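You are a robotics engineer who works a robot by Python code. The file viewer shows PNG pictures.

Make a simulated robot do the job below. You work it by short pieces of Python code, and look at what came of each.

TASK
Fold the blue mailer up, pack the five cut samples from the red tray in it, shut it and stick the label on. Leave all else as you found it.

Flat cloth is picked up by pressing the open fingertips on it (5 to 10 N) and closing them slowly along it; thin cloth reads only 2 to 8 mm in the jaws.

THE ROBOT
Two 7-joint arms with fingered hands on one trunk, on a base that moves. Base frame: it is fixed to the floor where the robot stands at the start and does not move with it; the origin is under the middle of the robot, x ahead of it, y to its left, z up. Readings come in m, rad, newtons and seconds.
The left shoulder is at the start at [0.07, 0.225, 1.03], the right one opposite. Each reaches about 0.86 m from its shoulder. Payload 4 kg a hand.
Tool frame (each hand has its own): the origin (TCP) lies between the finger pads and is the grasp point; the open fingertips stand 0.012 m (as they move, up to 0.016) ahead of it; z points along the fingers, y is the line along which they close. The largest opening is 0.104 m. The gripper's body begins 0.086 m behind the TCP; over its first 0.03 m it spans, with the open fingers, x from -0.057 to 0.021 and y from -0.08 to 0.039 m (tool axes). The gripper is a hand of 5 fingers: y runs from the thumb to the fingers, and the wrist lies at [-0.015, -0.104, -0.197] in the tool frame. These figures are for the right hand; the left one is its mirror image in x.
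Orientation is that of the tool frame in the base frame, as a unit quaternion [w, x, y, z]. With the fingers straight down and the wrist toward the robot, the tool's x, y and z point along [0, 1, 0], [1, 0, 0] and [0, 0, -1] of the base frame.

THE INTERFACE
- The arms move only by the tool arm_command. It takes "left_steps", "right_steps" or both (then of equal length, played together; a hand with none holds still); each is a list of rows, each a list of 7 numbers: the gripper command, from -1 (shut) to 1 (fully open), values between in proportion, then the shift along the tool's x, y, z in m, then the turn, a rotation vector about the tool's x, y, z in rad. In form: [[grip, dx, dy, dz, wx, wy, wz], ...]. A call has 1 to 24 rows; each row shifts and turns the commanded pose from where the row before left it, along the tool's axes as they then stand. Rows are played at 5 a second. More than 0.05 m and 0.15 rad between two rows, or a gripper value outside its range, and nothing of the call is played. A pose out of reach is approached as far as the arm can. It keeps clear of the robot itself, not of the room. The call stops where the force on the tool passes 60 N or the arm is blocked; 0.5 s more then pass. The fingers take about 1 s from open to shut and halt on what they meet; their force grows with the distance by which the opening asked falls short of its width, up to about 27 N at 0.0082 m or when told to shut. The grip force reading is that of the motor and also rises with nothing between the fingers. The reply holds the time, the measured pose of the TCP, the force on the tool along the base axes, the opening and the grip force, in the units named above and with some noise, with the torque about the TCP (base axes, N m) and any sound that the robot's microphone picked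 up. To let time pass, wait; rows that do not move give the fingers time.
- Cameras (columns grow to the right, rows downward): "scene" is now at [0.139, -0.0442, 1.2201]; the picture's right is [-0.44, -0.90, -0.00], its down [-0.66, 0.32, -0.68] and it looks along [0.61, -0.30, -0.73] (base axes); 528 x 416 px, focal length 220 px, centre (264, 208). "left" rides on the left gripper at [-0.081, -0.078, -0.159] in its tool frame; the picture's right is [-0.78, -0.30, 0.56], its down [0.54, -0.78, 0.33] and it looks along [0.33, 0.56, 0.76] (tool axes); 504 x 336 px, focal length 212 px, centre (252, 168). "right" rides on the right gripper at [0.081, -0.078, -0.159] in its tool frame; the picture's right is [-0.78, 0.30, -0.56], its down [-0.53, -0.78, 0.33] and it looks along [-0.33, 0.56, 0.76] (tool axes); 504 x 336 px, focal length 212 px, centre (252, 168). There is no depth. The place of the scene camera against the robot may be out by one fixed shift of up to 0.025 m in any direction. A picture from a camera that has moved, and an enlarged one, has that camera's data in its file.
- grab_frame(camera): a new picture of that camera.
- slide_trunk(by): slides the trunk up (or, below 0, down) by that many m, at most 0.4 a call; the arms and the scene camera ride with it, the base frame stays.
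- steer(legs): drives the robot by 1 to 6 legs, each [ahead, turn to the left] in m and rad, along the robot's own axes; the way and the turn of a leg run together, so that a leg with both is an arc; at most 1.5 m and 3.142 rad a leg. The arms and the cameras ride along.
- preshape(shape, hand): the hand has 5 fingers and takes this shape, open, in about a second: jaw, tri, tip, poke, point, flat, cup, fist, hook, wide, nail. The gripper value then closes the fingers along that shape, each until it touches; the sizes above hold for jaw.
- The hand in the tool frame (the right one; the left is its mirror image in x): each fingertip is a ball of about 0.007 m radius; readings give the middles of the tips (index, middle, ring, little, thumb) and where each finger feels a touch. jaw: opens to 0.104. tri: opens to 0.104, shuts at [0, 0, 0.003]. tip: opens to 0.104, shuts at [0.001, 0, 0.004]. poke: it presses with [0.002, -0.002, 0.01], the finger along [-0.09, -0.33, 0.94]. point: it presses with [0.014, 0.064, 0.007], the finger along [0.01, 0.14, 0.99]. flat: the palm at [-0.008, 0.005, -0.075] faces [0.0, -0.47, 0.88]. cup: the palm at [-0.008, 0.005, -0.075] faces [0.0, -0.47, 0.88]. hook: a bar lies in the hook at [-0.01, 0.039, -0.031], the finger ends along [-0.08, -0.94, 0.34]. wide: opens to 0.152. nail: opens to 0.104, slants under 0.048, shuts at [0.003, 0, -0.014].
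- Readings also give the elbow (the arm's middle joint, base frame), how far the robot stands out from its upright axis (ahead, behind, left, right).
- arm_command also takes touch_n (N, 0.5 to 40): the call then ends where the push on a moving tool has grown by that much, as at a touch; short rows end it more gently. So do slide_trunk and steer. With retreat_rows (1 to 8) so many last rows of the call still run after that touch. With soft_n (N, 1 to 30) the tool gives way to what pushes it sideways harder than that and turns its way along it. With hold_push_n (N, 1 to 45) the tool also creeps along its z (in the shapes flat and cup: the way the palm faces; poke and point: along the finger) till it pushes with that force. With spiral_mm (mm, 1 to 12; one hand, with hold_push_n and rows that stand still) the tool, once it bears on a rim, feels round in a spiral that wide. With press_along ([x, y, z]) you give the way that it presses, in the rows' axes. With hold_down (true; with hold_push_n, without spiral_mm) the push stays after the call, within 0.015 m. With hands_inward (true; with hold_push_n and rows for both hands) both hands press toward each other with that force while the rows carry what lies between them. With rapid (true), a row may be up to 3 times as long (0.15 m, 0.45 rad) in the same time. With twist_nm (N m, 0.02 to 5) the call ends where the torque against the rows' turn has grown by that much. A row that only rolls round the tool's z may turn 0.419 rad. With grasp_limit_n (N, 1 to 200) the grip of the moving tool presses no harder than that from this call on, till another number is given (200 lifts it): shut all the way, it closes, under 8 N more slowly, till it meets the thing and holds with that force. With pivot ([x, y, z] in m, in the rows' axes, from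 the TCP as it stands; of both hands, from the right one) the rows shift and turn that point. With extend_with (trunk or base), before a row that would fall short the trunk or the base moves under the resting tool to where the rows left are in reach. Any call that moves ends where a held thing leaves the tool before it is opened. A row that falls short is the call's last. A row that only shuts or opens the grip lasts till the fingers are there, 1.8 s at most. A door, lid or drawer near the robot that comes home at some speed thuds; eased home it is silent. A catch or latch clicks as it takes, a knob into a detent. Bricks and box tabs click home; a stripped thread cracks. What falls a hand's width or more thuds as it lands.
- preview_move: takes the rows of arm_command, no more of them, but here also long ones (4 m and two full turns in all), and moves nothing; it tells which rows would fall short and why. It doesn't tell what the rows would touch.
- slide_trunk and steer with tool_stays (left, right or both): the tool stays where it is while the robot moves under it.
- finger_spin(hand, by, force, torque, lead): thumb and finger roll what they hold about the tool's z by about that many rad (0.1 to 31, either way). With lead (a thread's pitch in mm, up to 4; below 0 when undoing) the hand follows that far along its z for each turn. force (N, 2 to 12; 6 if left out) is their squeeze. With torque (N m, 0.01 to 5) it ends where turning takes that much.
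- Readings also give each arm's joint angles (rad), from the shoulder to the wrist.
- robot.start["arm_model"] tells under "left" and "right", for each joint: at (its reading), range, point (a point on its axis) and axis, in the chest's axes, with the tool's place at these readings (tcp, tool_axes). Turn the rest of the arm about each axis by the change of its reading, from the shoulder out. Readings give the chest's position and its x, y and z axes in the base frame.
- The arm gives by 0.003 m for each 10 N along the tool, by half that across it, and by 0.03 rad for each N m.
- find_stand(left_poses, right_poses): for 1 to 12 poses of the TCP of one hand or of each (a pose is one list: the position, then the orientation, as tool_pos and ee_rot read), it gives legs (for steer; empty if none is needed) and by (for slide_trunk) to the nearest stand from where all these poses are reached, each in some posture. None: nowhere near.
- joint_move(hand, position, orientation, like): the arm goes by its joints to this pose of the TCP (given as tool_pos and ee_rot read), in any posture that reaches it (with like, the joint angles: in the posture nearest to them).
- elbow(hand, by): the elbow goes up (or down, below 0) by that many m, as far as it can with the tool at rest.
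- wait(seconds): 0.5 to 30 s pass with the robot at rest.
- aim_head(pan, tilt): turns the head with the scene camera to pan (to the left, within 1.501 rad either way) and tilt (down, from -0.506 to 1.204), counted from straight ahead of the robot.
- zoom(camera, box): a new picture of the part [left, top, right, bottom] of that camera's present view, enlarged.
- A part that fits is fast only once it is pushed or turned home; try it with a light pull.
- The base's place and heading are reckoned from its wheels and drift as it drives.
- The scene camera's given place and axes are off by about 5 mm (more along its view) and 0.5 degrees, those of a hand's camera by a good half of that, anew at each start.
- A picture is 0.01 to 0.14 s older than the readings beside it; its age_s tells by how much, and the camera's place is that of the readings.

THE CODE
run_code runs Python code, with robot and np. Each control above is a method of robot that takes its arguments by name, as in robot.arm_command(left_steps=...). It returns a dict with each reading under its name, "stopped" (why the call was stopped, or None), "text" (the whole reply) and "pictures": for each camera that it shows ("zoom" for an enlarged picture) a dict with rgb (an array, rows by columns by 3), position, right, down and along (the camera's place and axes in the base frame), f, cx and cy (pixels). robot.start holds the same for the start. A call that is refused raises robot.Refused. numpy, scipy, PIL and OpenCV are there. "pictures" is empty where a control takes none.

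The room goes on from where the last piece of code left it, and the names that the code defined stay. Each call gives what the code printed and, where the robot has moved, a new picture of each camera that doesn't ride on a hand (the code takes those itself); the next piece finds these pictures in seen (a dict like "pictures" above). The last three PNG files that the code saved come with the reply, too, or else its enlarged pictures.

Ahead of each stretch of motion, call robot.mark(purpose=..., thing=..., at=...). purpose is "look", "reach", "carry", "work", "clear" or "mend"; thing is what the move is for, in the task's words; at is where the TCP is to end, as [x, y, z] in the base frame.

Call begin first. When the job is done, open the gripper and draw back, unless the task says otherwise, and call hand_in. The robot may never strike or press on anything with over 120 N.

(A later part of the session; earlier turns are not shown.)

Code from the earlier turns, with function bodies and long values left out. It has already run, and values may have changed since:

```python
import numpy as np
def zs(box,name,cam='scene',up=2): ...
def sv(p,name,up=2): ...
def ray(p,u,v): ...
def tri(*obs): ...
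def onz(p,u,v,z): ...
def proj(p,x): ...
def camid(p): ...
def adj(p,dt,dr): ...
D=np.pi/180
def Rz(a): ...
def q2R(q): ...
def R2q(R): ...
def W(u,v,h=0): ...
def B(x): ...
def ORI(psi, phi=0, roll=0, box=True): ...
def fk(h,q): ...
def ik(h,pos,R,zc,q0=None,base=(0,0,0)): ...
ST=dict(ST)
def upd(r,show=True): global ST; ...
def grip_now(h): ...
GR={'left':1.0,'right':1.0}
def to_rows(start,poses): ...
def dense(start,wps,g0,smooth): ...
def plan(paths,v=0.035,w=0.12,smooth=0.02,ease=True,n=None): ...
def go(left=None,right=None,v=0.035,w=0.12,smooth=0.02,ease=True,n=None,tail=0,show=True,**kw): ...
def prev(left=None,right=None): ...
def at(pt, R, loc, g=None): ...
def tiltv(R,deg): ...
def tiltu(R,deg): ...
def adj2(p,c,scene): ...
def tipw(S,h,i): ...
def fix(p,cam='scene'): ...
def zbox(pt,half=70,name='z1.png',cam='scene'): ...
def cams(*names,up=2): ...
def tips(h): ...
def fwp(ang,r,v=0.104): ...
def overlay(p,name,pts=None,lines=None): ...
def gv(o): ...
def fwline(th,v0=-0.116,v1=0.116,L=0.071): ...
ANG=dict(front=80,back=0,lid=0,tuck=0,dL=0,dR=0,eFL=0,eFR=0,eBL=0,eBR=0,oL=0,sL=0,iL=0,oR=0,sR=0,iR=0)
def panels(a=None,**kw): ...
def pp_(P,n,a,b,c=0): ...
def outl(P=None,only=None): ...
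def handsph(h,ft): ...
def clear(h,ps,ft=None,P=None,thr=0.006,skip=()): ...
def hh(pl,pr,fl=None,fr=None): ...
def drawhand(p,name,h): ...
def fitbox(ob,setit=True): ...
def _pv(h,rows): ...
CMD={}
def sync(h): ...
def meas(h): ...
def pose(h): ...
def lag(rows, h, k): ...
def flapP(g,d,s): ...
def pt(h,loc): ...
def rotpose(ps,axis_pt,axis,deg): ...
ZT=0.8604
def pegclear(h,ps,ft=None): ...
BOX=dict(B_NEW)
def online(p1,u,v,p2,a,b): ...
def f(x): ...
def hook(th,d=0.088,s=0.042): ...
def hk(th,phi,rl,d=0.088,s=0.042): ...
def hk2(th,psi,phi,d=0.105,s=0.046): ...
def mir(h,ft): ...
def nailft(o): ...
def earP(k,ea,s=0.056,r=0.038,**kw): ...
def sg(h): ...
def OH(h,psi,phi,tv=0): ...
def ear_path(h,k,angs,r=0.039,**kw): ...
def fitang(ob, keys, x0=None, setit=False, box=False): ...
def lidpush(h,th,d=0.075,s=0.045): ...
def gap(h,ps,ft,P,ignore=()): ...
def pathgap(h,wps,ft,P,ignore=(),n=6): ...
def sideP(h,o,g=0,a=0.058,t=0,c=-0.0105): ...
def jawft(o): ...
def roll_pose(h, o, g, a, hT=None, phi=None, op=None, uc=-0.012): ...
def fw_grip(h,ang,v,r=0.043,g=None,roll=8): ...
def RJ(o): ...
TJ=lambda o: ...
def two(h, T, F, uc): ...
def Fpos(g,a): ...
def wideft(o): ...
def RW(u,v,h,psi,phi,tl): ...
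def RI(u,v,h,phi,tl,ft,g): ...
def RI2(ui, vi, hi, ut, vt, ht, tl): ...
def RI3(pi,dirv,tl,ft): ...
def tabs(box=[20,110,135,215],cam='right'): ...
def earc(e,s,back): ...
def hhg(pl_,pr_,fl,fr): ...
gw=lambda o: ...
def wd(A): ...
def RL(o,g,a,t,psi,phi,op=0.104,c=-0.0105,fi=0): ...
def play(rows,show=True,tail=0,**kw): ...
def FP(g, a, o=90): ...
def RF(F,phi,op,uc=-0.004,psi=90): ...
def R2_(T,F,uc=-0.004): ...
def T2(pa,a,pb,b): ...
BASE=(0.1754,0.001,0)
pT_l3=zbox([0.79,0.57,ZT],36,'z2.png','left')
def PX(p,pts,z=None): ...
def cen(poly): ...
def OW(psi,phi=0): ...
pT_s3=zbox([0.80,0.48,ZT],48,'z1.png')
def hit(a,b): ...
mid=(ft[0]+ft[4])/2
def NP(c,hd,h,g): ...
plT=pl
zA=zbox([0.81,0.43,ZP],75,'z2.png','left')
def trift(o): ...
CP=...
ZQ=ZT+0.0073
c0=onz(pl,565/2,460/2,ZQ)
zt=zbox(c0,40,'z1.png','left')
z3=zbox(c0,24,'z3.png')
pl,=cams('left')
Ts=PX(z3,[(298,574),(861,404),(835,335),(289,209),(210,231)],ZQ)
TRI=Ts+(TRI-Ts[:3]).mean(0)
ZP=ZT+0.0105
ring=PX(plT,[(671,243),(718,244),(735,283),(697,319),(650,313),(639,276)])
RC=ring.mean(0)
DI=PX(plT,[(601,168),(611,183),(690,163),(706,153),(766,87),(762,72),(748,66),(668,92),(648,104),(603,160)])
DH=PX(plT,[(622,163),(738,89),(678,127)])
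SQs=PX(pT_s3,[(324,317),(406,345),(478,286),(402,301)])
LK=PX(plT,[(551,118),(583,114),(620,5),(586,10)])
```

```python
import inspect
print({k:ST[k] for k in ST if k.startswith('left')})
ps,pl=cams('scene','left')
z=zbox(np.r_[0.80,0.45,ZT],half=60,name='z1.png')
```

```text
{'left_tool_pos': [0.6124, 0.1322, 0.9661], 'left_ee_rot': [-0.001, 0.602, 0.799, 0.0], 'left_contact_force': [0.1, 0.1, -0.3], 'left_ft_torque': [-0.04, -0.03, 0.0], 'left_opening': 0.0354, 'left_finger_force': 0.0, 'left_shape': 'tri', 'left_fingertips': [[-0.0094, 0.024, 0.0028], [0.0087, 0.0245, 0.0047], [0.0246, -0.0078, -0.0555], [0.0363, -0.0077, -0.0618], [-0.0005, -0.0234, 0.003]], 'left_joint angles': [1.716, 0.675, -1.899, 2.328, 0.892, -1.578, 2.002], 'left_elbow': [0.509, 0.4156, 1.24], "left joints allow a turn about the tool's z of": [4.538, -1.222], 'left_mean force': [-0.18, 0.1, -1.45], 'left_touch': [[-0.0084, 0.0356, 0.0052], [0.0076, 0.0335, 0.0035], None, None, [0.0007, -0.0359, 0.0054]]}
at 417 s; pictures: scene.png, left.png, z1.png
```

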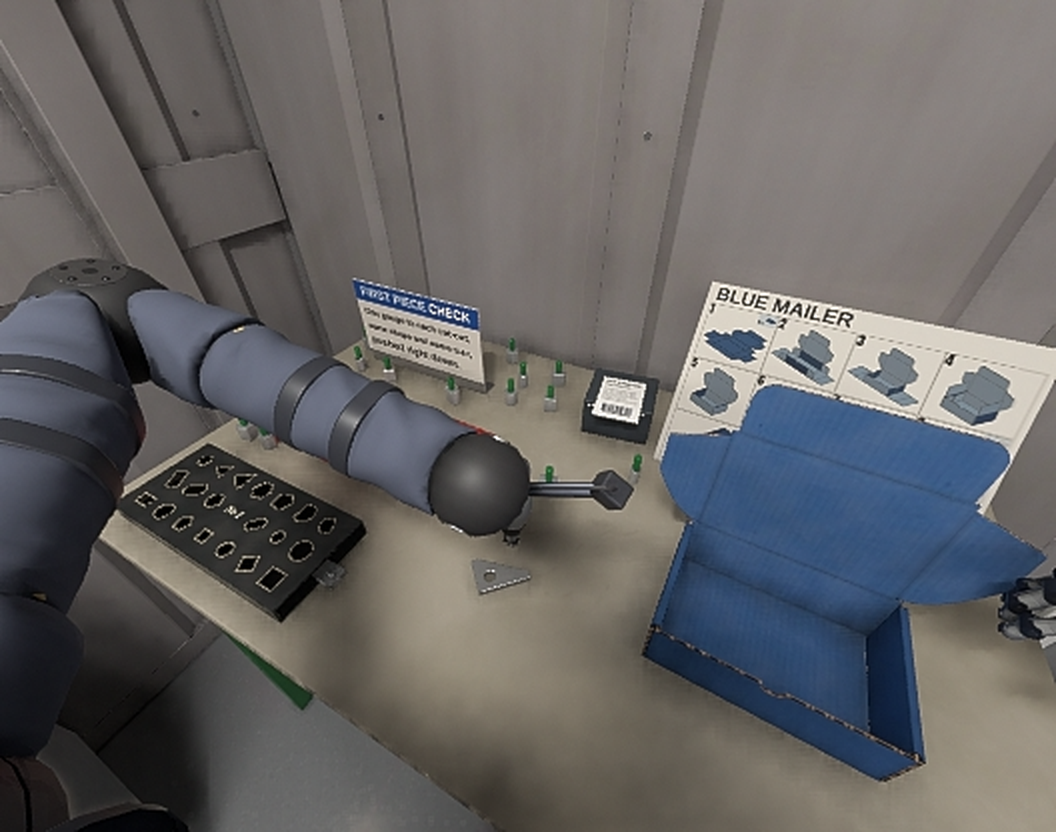

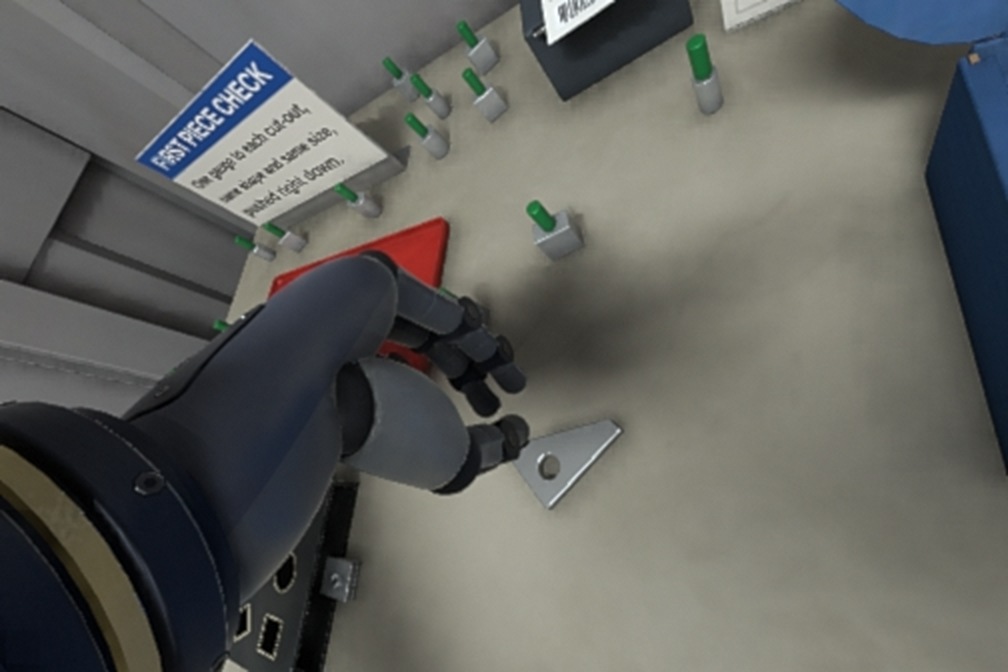

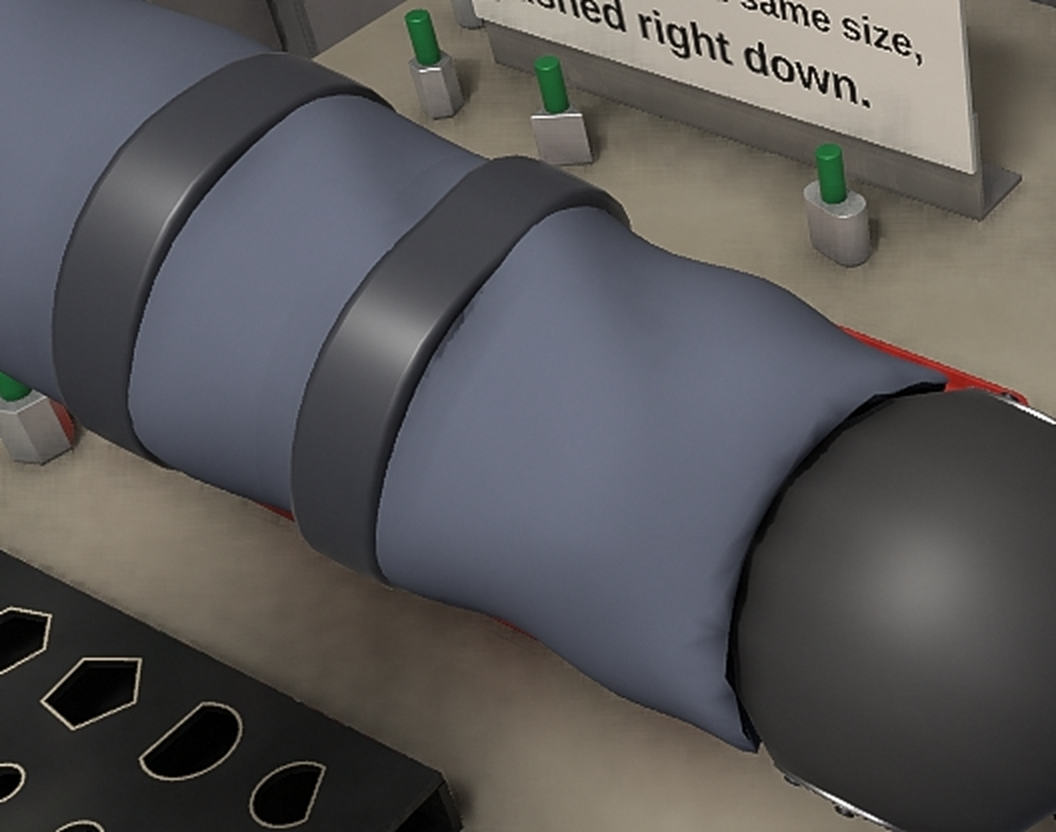

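```python
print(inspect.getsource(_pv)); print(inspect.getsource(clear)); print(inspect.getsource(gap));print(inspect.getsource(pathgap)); print(mid, ANG, BOX, RC, TRI, DI)
print(_pv('left',[[1,0,0,0,0,0,0]])-_pv('left',[[-1,0,0,0,0,0,0]]))
q0=np.array(ST['left_joint angles'])
for hd in (30,45,60):
    p,R,_=NP(RC,hd,0.0105,0)
    q,e,m,el=ik('left',p,R,1.206,q0,BASE);print(hd,q.round(2),round(e,2),round(m,2),el.round(3),pegclear('left',(p,R),nailft(0.06)))
for hd in (-60,-45,-30,0,30,45,60):
  for v in (0.045,-0.045):
    R=ORI(hd);p=W([-0.006,v,0.007])-R@mid
    q,e,m,el=ik('left',p,R,1.206,q0,BASE);print('box',hd,v,q.round(2),round(e,2),round(m,2),el.round(3))
```

```text
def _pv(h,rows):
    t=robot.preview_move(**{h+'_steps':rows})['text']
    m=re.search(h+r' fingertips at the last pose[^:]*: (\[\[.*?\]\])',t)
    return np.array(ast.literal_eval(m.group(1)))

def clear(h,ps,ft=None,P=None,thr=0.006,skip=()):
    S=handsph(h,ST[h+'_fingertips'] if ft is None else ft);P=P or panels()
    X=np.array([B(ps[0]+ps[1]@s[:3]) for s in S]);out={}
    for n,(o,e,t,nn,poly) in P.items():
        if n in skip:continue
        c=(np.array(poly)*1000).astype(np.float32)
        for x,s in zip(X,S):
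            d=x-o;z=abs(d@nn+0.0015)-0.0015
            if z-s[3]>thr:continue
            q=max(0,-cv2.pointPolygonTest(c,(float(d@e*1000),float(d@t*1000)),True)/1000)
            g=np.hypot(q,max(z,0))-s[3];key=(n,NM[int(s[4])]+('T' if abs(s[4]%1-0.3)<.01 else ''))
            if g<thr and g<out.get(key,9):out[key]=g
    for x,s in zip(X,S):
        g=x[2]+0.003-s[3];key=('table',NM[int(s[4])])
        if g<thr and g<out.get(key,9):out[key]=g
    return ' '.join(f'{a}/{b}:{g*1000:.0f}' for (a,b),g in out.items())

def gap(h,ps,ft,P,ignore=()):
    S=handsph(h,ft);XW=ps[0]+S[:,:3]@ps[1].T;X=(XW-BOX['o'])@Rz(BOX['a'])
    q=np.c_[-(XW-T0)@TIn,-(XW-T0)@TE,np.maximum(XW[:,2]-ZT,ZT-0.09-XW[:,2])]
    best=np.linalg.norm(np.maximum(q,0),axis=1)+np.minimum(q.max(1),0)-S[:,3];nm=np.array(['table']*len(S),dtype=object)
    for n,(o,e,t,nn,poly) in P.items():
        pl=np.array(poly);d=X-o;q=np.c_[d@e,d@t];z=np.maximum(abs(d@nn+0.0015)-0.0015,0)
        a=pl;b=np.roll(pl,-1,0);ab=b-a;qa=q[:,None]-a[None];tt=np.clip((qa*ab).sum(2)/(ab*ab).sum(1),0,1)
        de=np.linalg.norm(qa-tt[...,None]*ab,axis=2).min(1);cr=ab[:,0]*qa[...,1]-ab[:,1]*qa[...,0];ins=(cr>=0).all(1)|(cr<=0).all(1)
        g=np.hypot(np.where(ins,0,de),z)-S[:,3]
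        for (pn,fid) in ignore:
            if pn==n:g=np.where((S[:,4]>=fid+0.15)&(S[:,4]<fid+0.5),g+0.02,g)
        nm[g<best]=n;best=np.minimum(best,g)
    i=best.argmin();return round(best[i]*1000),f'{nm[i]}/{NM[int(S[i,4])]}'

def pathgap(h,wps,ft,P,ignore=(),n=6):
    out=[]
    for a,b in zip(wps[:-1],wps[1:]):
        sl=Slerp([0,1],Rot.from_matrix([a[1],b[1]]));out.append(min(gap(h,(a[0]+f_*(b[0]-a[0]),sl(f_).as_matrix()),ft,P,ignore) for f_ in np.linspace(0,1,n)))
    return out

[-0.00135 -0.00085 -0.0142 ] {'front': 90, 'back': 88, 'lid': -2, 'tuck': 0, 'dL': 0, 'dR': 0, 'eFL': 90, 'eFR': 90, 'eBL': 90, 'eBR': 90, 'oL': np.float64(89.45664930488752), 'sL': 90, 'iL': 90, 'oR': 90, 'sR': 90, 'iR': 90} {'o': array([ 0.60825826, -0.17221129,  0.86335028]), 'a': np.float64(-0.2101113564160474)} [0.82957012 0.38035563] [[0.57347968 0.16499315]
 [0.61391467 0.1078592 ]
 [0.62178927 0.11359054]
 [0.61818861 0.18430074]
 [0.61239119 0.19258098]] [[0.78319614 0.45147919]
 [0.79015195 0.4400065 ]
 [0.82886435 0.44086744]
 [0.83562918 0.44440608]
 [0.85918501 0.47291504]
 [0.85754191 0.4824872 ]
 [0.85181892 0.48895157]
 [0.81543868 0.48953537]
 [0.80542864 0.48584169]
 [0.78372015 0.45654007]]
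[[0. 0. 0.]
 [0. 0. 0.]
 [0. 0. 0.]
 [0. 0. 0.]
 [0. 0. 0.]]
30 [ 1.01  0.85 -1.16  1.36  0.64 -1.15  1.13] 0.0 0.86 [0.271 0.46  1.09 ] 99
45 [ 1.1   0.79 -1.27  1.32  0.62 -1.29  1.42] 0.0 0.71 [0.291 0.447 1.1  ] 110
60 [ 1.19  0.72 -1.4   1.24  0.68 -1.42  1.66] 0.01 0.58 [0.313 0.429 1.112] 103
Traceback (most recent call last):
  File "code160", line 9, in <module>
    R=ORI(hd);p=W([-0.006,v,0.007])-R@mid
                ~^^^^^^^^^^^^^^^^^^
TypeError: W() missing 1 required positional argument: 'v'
at 417 s; pictures: scene
```

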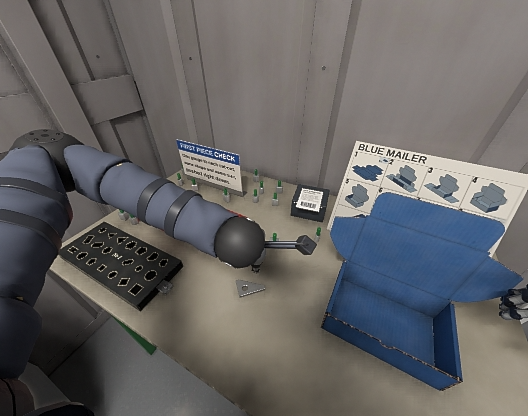

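```python
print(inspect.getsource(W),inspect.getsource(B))
P=panels()
for hd in (-75,-60,-45,-30,0,30,45,60,75):
  for v in (0.045,0,-0.045):
    R=ORI(hd);p=W(-0.006,v,0.007)-R@mid
    q,e,m,el=ik('left',p,R,1.206,q0,BASE);print('box',hd,v,q.round(2),round(e,2),round(m,2),el.round(3),gap('left',(p,R),nailft(0.06),{k:x for k,x in P.items() if k!='base'}) , clear('left',(p,R),[[a,b,c-0.016*(c>0)] for a,b,c in nailft(0.06)],P,0.02))
```

```text
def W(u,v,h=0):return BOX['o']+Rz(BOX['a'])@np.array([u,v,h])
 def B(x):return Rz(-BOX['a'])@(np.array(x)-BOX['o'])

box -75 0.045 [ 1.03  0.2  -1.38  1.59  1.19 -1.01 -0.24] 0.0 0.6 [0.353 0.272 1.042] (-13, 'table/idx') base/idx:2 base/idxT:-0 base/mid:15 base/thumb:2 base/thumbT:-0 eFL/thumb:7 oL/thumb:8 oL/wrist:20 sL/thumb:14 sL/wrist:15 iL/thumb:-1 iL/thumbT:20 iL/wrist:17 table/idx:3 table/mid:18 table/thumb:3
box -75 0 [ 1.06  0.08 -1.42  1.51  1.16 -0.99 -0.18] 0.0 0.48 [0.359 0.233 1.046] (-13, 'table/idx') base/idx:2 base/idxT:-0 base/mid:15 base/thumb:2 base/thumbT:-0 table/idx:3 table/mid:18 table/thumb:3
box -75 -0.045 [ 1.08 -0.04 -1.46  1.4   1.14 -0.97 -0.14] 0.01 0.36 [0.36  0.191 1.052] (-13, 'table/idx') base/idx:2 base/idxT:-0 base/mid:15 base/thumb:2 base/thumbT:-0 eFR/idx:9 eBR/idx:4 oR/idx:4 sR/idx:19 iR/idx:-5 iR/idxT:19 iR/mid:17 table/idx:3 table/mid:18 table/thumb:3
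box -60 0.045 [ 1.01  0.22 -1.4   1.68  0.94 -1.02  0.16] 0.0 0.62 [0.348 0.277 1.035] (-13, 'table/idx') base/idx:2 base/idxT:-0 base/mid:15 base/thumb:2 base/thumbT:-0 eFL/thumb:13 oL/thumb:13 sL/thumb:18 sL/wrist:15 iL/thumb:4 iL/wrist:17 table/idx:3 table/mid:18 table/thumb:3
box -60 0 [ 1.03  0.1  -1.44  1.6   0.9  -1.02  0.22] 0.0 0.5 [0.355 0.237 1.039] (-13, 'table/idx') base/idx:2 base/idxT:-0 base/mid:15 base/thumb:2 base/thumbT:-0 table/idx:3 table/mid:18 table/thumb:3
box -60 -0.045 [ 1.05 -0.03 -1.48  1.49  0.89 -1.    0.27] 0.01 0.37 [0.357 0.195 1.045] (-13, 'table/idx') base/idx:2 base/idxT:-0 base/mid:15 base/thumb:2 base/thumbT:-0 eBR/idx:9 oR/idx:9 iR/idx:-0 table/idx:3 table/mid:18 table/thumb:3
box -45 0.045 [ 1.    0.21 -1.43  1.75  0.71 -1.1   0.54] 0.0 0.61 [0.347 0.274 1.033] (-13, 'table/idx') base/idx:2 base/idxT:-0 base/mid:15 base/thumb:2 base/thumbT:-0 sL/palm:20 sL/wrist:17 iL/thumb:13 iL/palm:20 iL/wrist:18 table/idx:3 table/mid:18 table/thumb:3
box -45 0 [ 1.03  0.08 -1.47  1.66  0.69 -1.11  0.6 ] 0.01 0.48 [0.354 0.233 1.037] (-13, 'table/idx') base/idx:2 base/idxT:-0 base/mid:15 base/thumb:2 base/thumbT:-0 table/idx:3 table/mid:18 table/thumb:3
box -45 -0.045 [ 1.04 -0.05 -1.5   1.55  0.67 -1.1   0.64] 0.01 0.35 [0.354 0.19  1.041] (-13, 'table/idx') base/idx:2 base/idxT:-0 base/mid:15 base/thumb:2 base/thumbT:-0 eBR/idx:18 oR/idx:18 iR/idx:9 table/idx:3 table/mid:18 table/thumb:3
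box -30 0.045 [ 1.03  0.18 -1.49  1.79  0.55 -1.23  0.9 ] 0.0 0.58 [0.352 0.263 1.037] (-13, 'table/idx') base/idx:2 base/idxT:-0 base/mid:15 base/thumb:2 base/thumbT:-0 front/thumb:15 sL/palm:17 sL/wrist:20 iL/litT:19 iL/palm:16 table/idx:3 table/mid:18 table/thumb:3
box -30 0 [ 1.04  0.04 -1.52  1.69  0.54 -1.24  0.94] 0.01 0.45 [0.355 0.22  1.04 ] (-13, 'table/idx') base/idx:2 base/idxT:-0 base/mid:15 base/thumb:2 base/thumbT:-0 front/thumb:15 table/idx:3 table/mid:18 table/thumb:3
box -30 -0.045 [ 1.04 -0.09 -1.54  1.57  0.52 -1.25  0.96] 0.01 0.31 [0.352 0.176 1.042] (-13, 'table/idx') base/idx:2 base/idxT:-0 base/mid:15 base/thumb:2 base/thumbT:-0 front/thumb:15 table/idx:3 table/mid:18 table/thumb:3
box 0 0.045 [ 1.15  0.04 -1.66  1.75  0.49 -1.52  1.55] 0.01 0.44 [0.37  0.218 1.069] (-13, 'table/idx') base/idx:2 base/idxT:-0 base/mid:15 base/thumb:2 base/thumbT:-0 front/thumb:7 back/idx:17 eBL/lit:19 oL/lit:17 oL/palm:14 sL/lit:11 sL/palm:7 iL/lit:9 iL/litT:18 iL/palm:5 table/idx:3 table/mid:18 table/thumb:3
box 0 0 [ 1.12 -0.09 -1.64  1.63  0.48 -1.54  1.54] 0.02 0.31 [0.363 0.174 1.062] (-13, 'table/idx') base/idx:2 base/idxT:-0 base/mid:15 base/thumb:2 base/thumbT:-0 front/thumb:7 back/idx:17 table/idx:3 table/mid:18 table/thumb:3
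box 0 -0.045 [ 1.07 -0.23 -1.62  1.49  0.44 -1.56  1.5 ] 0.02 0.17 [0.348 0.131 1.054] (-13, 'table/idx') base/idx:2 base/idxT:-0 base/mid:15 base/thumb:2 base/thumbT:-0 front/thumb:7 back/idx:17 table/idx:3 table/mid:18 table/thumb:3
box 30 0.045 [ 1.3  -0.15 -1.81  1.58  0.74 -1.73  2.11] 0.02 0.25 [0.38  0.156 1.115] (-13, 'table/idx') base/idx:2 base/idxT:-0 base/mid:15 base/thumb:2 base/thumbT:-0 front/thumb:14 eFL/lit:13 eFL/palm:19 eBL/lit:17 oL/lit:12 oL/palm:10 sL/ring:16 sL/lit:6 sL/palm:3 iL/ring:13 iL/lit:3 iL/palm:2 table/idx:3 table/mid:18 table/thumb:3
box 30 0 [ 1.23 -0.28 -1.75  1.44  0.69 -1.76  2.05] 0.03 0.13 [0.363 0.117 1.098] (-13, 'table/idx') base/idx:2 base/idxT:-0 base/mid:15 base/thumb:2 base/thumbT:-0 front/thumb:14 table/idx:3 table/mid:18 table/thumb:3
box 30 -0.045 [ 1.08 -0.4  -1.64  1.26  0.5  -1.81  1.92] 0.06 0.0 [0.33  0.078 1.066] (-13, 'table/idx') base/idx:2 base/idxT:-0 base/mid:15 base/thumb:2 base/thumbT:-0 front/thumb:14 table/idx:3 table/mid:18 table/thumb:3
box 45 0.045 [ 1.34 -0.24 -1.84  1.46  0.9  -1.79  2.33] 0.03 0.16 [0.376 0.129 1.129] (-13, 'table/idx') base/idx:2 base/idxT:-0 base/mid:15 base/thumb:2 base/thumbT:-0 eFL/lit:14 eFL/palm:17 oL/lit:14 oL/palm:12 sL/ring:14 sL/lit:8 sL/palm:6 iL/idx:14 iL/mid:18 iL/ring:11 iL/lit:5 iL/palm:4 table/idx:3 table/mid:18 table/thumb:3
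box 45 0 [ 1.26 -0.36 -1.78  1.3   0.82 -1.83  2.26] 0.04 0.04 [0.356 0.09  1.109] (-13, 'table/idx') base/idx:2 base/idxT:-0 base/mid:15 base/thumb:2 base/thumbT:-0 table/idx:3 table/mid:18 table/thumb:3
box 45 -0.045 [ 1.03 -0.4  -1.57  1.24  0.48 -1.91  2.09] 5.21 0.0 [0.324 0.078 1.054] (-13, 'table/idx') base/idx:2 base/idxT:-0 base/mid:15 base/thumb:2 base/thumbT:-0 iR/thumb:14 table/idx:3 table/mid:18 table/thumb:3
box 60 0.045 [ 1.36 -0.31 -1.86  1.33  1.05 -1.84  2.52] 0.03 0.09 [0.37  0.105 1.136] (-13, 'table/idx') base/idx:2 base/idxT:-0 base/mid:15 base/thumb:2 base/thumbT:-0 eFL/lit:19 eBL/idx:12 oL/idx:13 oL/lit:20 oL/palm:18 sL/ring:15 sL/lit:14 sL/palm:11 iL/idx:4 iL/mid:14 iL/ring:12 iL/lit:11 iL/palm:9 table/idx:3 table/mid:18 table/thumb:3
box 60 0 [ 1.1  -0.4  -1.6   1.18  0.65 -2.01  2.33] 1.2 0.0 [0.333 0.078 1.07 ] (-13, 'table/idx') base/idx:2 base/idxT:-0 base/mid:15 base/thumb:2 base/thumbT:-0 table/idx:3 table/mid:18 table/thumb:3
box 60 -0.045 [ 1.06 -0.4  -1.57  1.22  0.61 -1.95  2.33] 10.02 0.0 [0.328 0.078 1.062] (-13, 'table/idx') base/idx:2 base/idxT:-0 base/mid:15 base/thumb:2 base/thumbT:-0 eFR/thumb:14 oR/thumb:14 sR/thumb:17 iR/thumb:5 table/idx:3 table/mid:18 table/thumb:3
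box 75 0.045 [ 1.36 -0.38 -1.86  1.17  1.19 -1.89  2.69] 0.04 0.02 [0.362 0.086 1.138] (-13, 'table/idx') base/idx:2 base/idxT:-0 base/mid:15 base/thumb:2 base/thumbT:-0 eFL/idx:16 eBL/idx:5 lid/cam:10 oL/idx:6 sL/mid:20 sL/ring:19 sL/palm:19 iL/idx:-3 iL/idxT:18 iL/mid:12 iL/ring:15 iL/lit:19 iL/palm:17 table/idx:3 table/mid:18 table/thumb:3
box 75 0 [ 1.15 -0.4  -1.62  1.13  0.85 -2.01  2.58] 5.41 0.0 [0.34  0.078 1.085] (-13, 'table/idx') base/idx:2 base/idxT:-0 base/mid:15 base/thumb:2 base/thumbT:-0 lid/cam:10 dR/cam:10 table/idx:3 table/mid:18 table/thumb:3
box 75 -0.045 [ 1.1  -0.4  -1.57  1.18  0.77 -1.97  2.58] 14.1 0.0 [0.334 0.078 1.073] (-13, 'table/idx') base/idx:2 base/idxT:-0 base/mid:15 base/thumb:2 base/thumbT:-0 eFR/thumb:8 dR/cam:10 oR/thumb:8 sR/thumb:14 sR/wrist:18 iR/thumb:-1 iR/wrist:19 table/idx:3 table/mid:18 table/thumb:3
at 417 s; pictures: none, as the robot has not moved
```

```python
robot.mark(purpose='reach',thing='ring sample in the red tray',at=[float(RC[0]),float(RC[1]),ZT+0.0])
r=upd(robot.preshape(shape='nail',hand='left'));GR['left']=1.0;CMD.pop('left',None)
print(ST['left_fingertips'])
hd=45
p0=pose('left')[0]
r=go(left=[(np.r_[0.70,0.28,ZT+0.10],OW(35),gv(0.075)),NP(RC,hd,0.055,gv(0.062)),NP(RC,hd,0.035,gv(0.062))],v=0.045,tail=2)
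print(ST['left_fingertips'],ST['left_opening'])
pl,=cams('left')
z=zbox(np.r_[RC,ZP],half=60,name='z1.png',cam='left')
```

```text
t 418.1 stopped: None
  left box [-0.0588  0.2959  0.1019] F [0.5, -0.4, 0.2] T [0.01, 0.01, -0.03] op 0.0933 ff 0.0 q [ 1.72  0.67 -1.9   2.33  0.89 -1.58  2.  ]
  right box [ 0.0238 -0.1883  0.1458] F [-0.2, -0.3, -0.1] T [0.01, 0.01, -0.01] op 0.0692 ff 0.0 q [ 1.65  1.63 -1.87  1.74 -0.42  1.06  1.55]
[[-0.0021, 0.0506, 0.0048], [0.009, -0.0051, -0.0441], [0.0253, -0.0067, -0.0549], [0.0363, -0.0077, -0.0618], [-0.0011, -0.0567, 0.0014]]
t 422.1 stopped: None
  left box [0.1013 0.5873 0.0176] F [-0.3, -0.4, 0.3] T [-0.03, 0.04, 0.0] op 0.0628 ff 0.2 q [ 1.52  0.8  -1.92  1.34  0.92 -1.12  1.61]
  right box [ 0.0239 -0.1881  0.1458] F [0.0, 0.0, 0.7] T [-0.01, 0.02, 0.03] op 0.0692 ff 0.1 q [ 1.64  1.63 -1.88  1.74 -0.42  1.06  1.54]
   > left_mean force: [0.33, 0.01, 0.03]
   > right_mean force: [-0.2, 0.09, -0.09]
   > left joints allow a turn about the tool's z of: [0.873, -1.222]
[[0.0, 0.0347, -0.0025], [0.0089, -0.0034, -0.0474], [0.0255, -0.007, -0.0563], [0.0358, -0.0082, -0.0624], [0.0, -0.036, -0.0045]] 0.0628
at 422 s; pictures: scene, left.png, z1.png
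```

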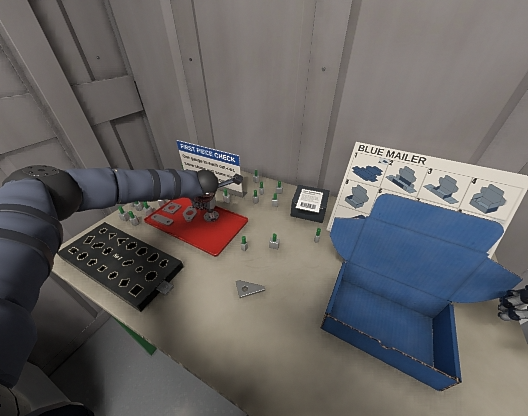

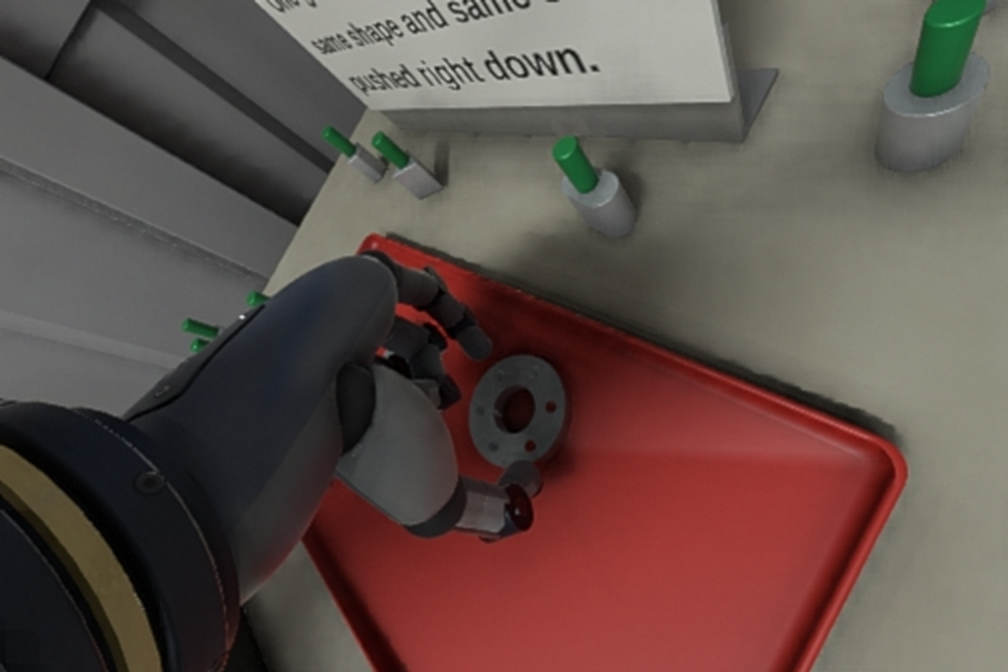

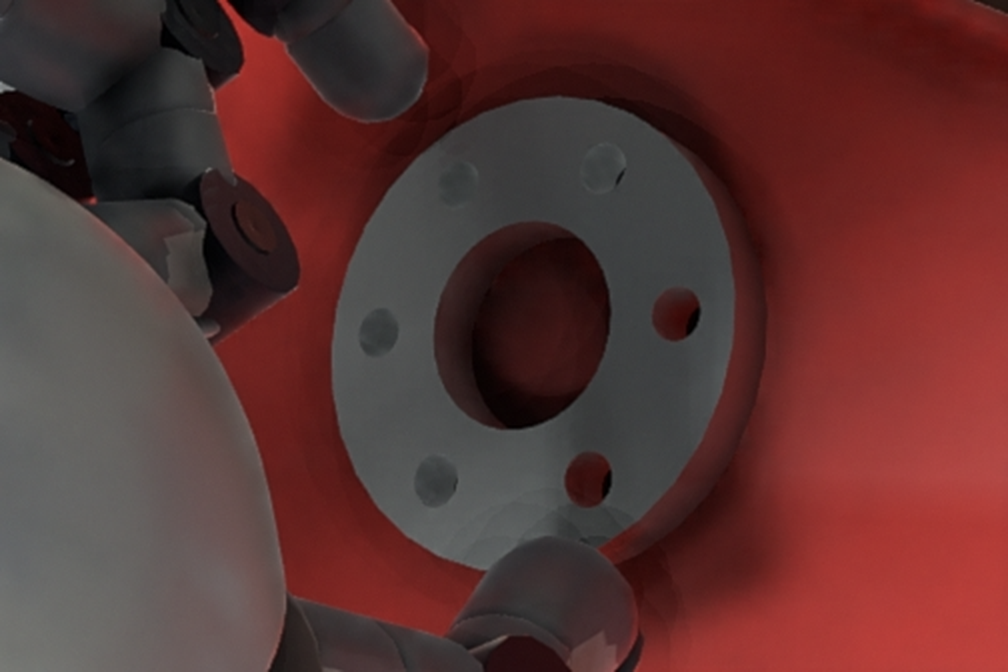

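```python
pts=[(560,97),(620,108),(680,152),(720,218),(735,300),(728,380),(698,458),(650,515),(470,570),(410,540),(360,478),(335,405),(338,320),(365,235),(420,157),(490,110)]
X=PX(z,pts)
from scipy.optimize import least_squares
s=least_squares(lambda a:np.linalg.norm(X-a[:2],axis=1)-a[2],[0.83,0.38,0.027]);print(s.x.round(4),s.fun.round(4))
H=PX(z,[(604,167),(677,313),(588,479),(436,481),(378,332),(458,183)]);print(H.mean(0))
# thickness from the bottom edge
for zz in (0.005,0.007,0.009,0.011):
    Y=PX(z,[(767,320),(762,380),(735,460),(690,522),(752,240)],ZP-zz);print(zz,(np.linalg.norm(Y-s.x[:2],axis=1)-s.x[2]).round(4))
t=robot.preview_move(left_steps=[[GR['left'],0,0,0,0,0,0]])['text'];print(t)
print([tipw(ST,'left',i).round(4) for i in (0,4)])
z2=zbox(tipw(ST,'left',4),half=30,name='z2.png',cam='left')
z3=zbox(np.r_[RC,ZT+0.03],half=22,name='z3.png')
```

```text
[0.8317 0.3796 0.0268] [ 0.0001  0.0002 -0.0001 -0.0002 -0.0003 -0.      0.0002  0.      0.0001
  0.0001 -0.0001  0.0001 -0.0003 -0.0002  0.0001  0.0003]
[0.83193556 0.37991568]
0.005 [0.001  0.0012 0.0015 0.0015 0.0007]
0.007 [ 0.0001  0.0002  0.0005  0.0006 -0.0001]
0.009 [-0.0008 -0.0008 -0.0005 -0.0002 -0.0007]
0.011 [-0.0018 -0.0018 -0.0015 -0.0011 -0.0014]
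every row is in reach
left fingertips at the last pose, as now bent (base frame): [[0.853, 0.406, 0.883], [0.819, 0.385, 0.928], [0.806, 0.394, 0.936], [0.798, 0.401, 0.943], [0.803, 0.356, 0.884]]
[array([0.8545, 0.4054, 0.8835]), array([0.8042, 0.3557, 0.8855])]
at 422 s; pictures: scene, z2.png, z3.png
```

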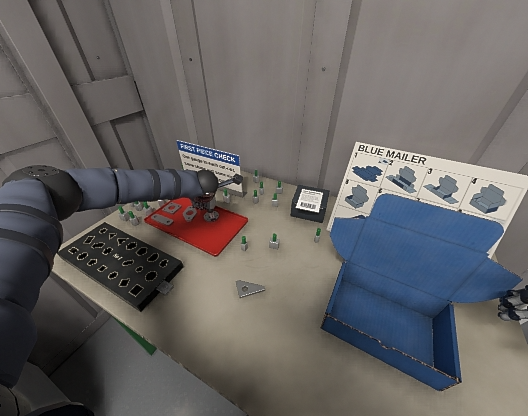

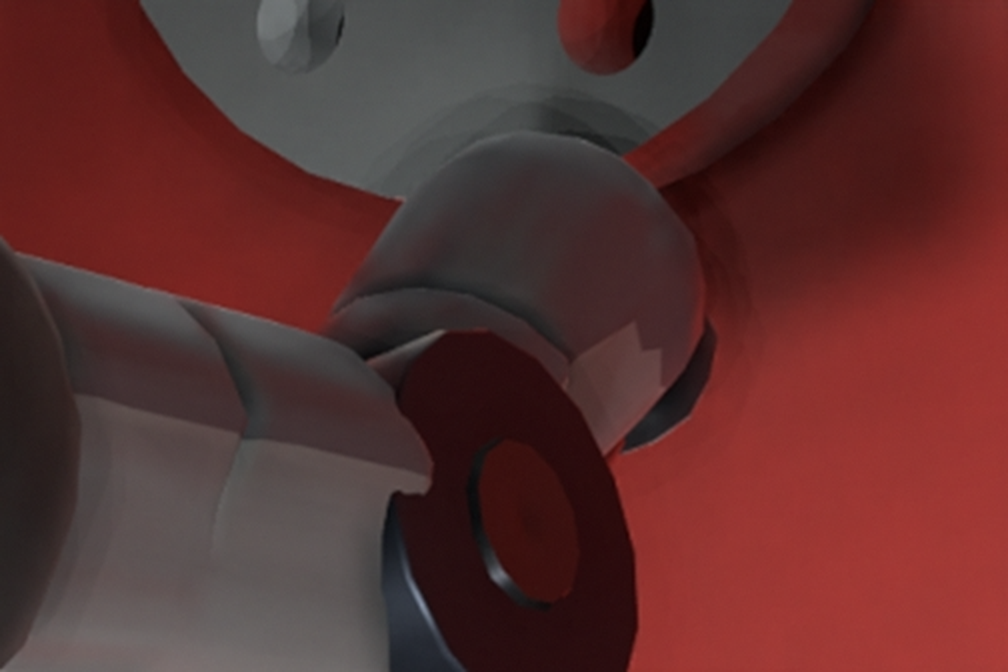

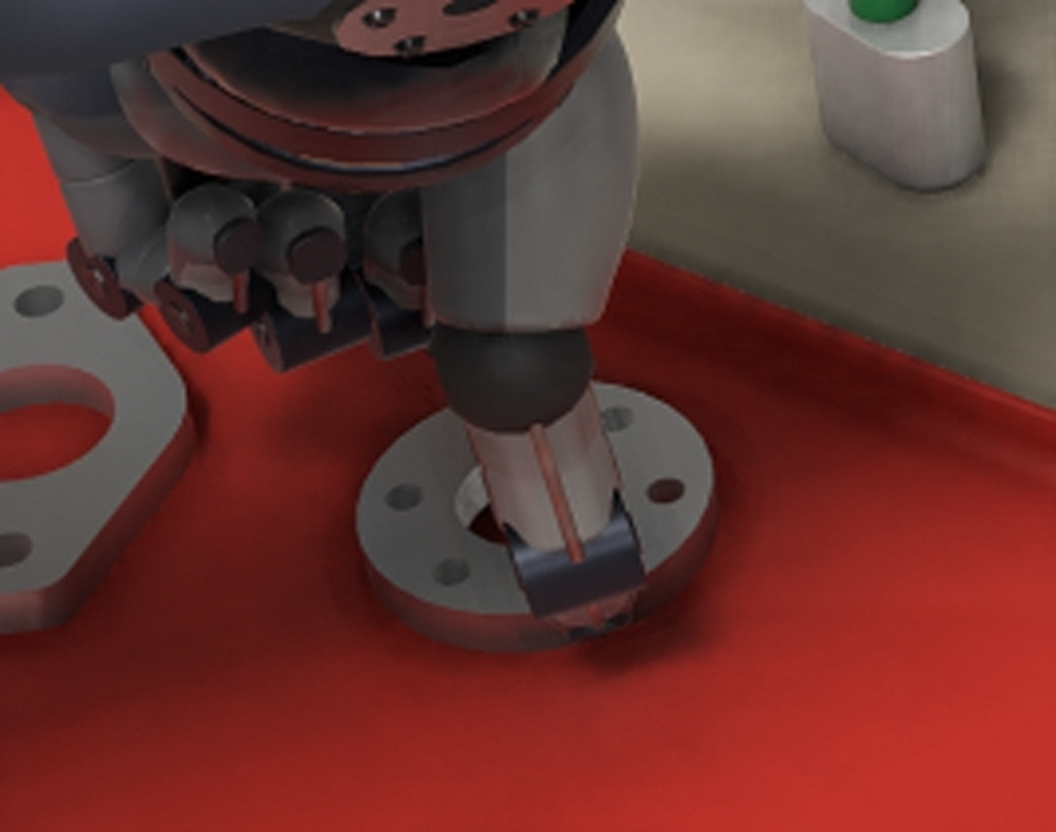

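```python
RC=np.array([0.8318,0.3797])
R=OW(45)
robot.mark(purpose='reach',thing='ring sample',at=[0.8318,0.3797,ZT+0.008])
r=go(left=[at(np.r_[RC,ZT+0.021],R,[0,-0.0007,-0.001],gv(0.069)),at(np.r_[RC,ZT+0.0135],R,[0,-0.0007,-0.001],gv(0.069))],v=0.004,n=4,ease=False,smooth=0.001)
def rep(h='left',ids=(0,4)):
    print('tipsW',[(tipw(ST,h,i)-[0,0,ZT]).round(4).tolist() for i in ids],'tool',[ST[h+'_fingertips'][i] for i in ids],'op',ST[h+'_opening'],'ff',ST[h+'_finger_force'],'touch',ST.get(h+'_touch'))
ST.pop('left_touch',None);rep()
rows=[[gv(0.069),0,0,0.001,0,0,0],[gv(0.069),0,0,0.001,0,0,0]]+[[gv(0.069),0,0,0,0,0,0]]*4
r=play({'left':rows},hold_push_n=3);rep()
z2=zbox(np.r_[RC,ZP],half=60,name='z2.png',cam='left')
```

```text
t 423.3 stopped: None
  left box [0.1031 0.5867 0.0112] F [0.7, -1.0, 3.1] T [-0.03, -0.01, 0.04] op 0.0694 ff 0.1 q [ 1.52  0.78 -1.94  1.32  0.93 -1.1   1.62]
  right box [ 0.0236 -0.1885  0.1459] F [0.6, -0.7, -0.1] T [-0.01, -0.03, 0.01] op 0.0692 ff 0.0 q [ 1.64  1.63 -1.87  1.74 -0.42  1.06  1.55]
   > left_touch: [[-0.0029, 0.0458, 0.0106], -, -, -, [0.0049, -0.0447, 0.0099]]
   > left joints allow a turn about the tool's z of: [0.873, -1.222]
tipsW [[0.8617, 0.41, 0.0119], [0.8019, 0.351, 0.0131]] tool [[0.0, 0.0425, 0.0023], [0.0002, -0.0415, 0.0011]] op 0.0694 ff 0.1 touch None
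t 424.9 stopped: None
  left box [0.1035 0.5869 0.0114] F [0.5, -0.1, 2.1] T [0.06, -0.03, 0.0] op 0.0696 ff 0.1 q [ 1.52  0.78 -1.94  1.32  0.92 -1.1   1.63]
  right box [ 0.0234 -0.1885  0.146 ] F [0.4, 0.3, 0.2] T [-0.03, 0.03, 0.02] op 0.0692 ff 0.0 q [ 1.64  1.63 -1.87  1.74 -0.42  1.06  1.55]
   > left_mean force: [-0.47, 0.14, 3.54]
   > left_touch: [[-0.0035, 0.044, 0.0102], -, -, -, [0.0058, -0.0444, 0.0101]]
   > right_mean force: [-0.1, -0.29, 0.36]
   > left joints allow a turn about the tool's z of: [0.873, -1.222]
tipsW [[0.8613, 0.4086, 0.0127], [0.8023, 0.3507, 0.0133]] tool [[-0.0005, 0.0409, 0.0019], [-0.0001, -0.0418, 0.0009]] op 0.0696 ff 0.1 touch [[-0.0035, 0.044, 0.0102], None, None, None, [0.0058, -0.0444, 0.0101]]
at 425 s; pictures: scene, z2.png
```

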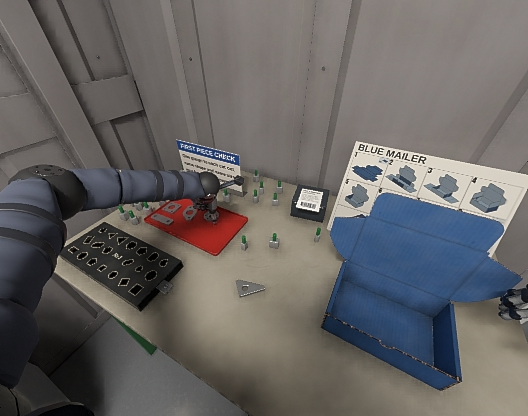

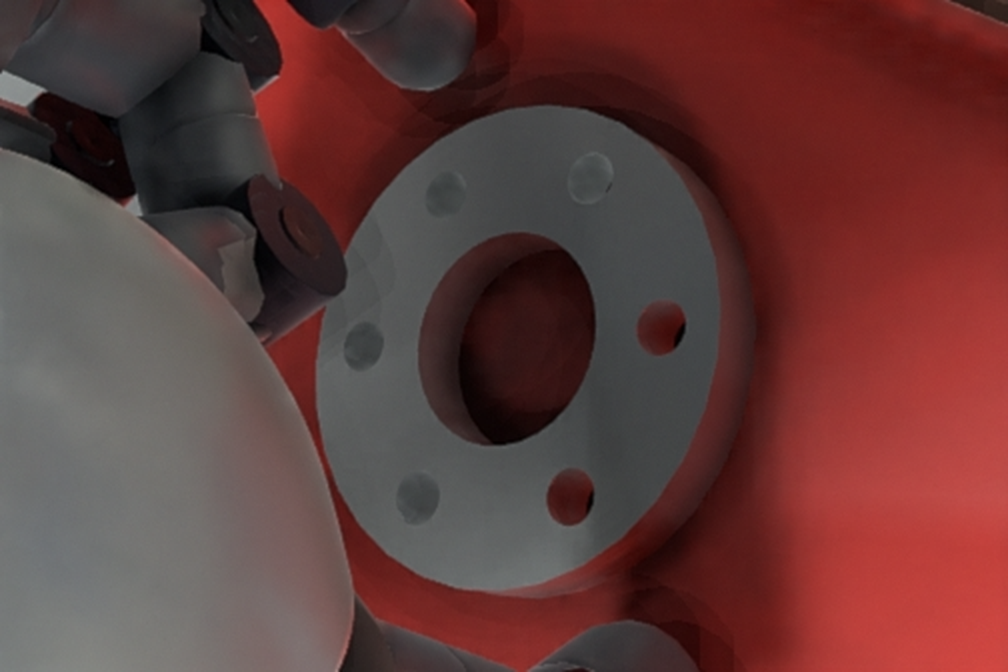

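```python
rows=[[gv(0.0655),0,0,0.0025,0,0,0],[gv(0.062),0,0,0.0025,0,0,0]]+[[gv(0.062),0,0,0,0,0,0]]*3
r=play({'left':rows},hold_push_n=3.5,grasp_limit_n=7);rep()
rows=[[gv(0.057),0,0,0.0012,0,0,0],[gv(0.052),0,0,0.001,0,0,0]]+[[-1,0,0,0,0,0,0]]*3
r=play({'left':rows},hold_push_n=3.5,grasp_limit_n=7);rep()
z2=zbox(np.r_[RC,ZP],half=60,name='z2.png',cam='left')
z3=zbox(np.r_[RC,ZT+0.02],half=18,name='z3.png')
```

```text
t 426.5 stopped: stopped in row 5 (left hand): the held thing left the tool; the commanded pose is now the measured one
  left box [0.104  0.5847 0.0114] F [-1.0, 0.1, 1.8] T [-0.12, 0.06, -0.02] op 0.0695 ff 6.8 q [ 1.52  0.78 -1.94  1.31  0.94 -1.09  1.61]
  right box [ 0.0234 -0.1883  0.146 ] F [1.2, 0.1, 0.0] T [0.0, 0.01, 0.02] op 0.0692 ff 0.1 q [ 1.64  1.63 -1.87  1.74 -0.42  1.06  1.55]
   > left_mean force: [-1.72, -0.92, 6.81]
   > left_touch: [[0.0005, 0.026, 0.0013], -, -, -, [-0.0027, -0.0358, 0.0083]]
   > right_mean force: [0.26, -0.25, 0.08]
   > left joints allow a turn about the tool's z of: [0.873, -1.222]
   > stopped in row 5 (left hand): the held thing left the tool; the commanded pose is now the measured one
tipsW [[0.8541, 0.3996, 0.0128], [0.8075, 0.3535, 0.0136]] tool [[-0.0001, 0.0311, 0.0013], [-0.0002, -0.0345, 0.0012]] op 0.0695 ff 6.8 touch [[0.0005, 0.026, 0.0013], None, None, None, [-0.0027, -0.0358, 0.0083]]
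t 427.8 stopped: None
  left box [0.1038 0.5844 0.0113] F [-0.8, 0.4, 3.7] T [-0.12, 0.09, 0.03] op 0.0695 ff 7.0 q [ 1.52  0.78 -1.93  1.31  0.94 -1.09  1.61]
  right box [ 0.0228 -0.1895  0.1462] F [0.3, 0.6, -0.9] T [0.01, 0.0, 0.01] op 0.0692 ff 0.0 q [ 1.64  1.63 -1.87  1.74 -0.42  1.06  1.55]
   > left_mean force: [-0.7, -0.57, 4.39]
   > left_touch: [[0.0003, 0.0261, 0.0017], -, -, -, [-0.0035, -0.0375, 0.0105]]
   > right_mean force: [0.0, -0.25, -0.34]
   > left joints allow a turn about the tool's z of: [0.873, -1.222]
tipsW [[0.854, 0.3994, 0.0127], [0.8072, 0.3534, 0.0135]] tool [[-0.0001, 0.0311, 0.0013], [-0.0002, -0.0345, 0.0012]] op 0.0695 ff 7.0 touch [[0.0003, 0.0261, 0.0017], None, None, None, [-0.0035, -0.0375, 0.0105]]
at 428 s; pictures: scene, z2.png, z3.png
```

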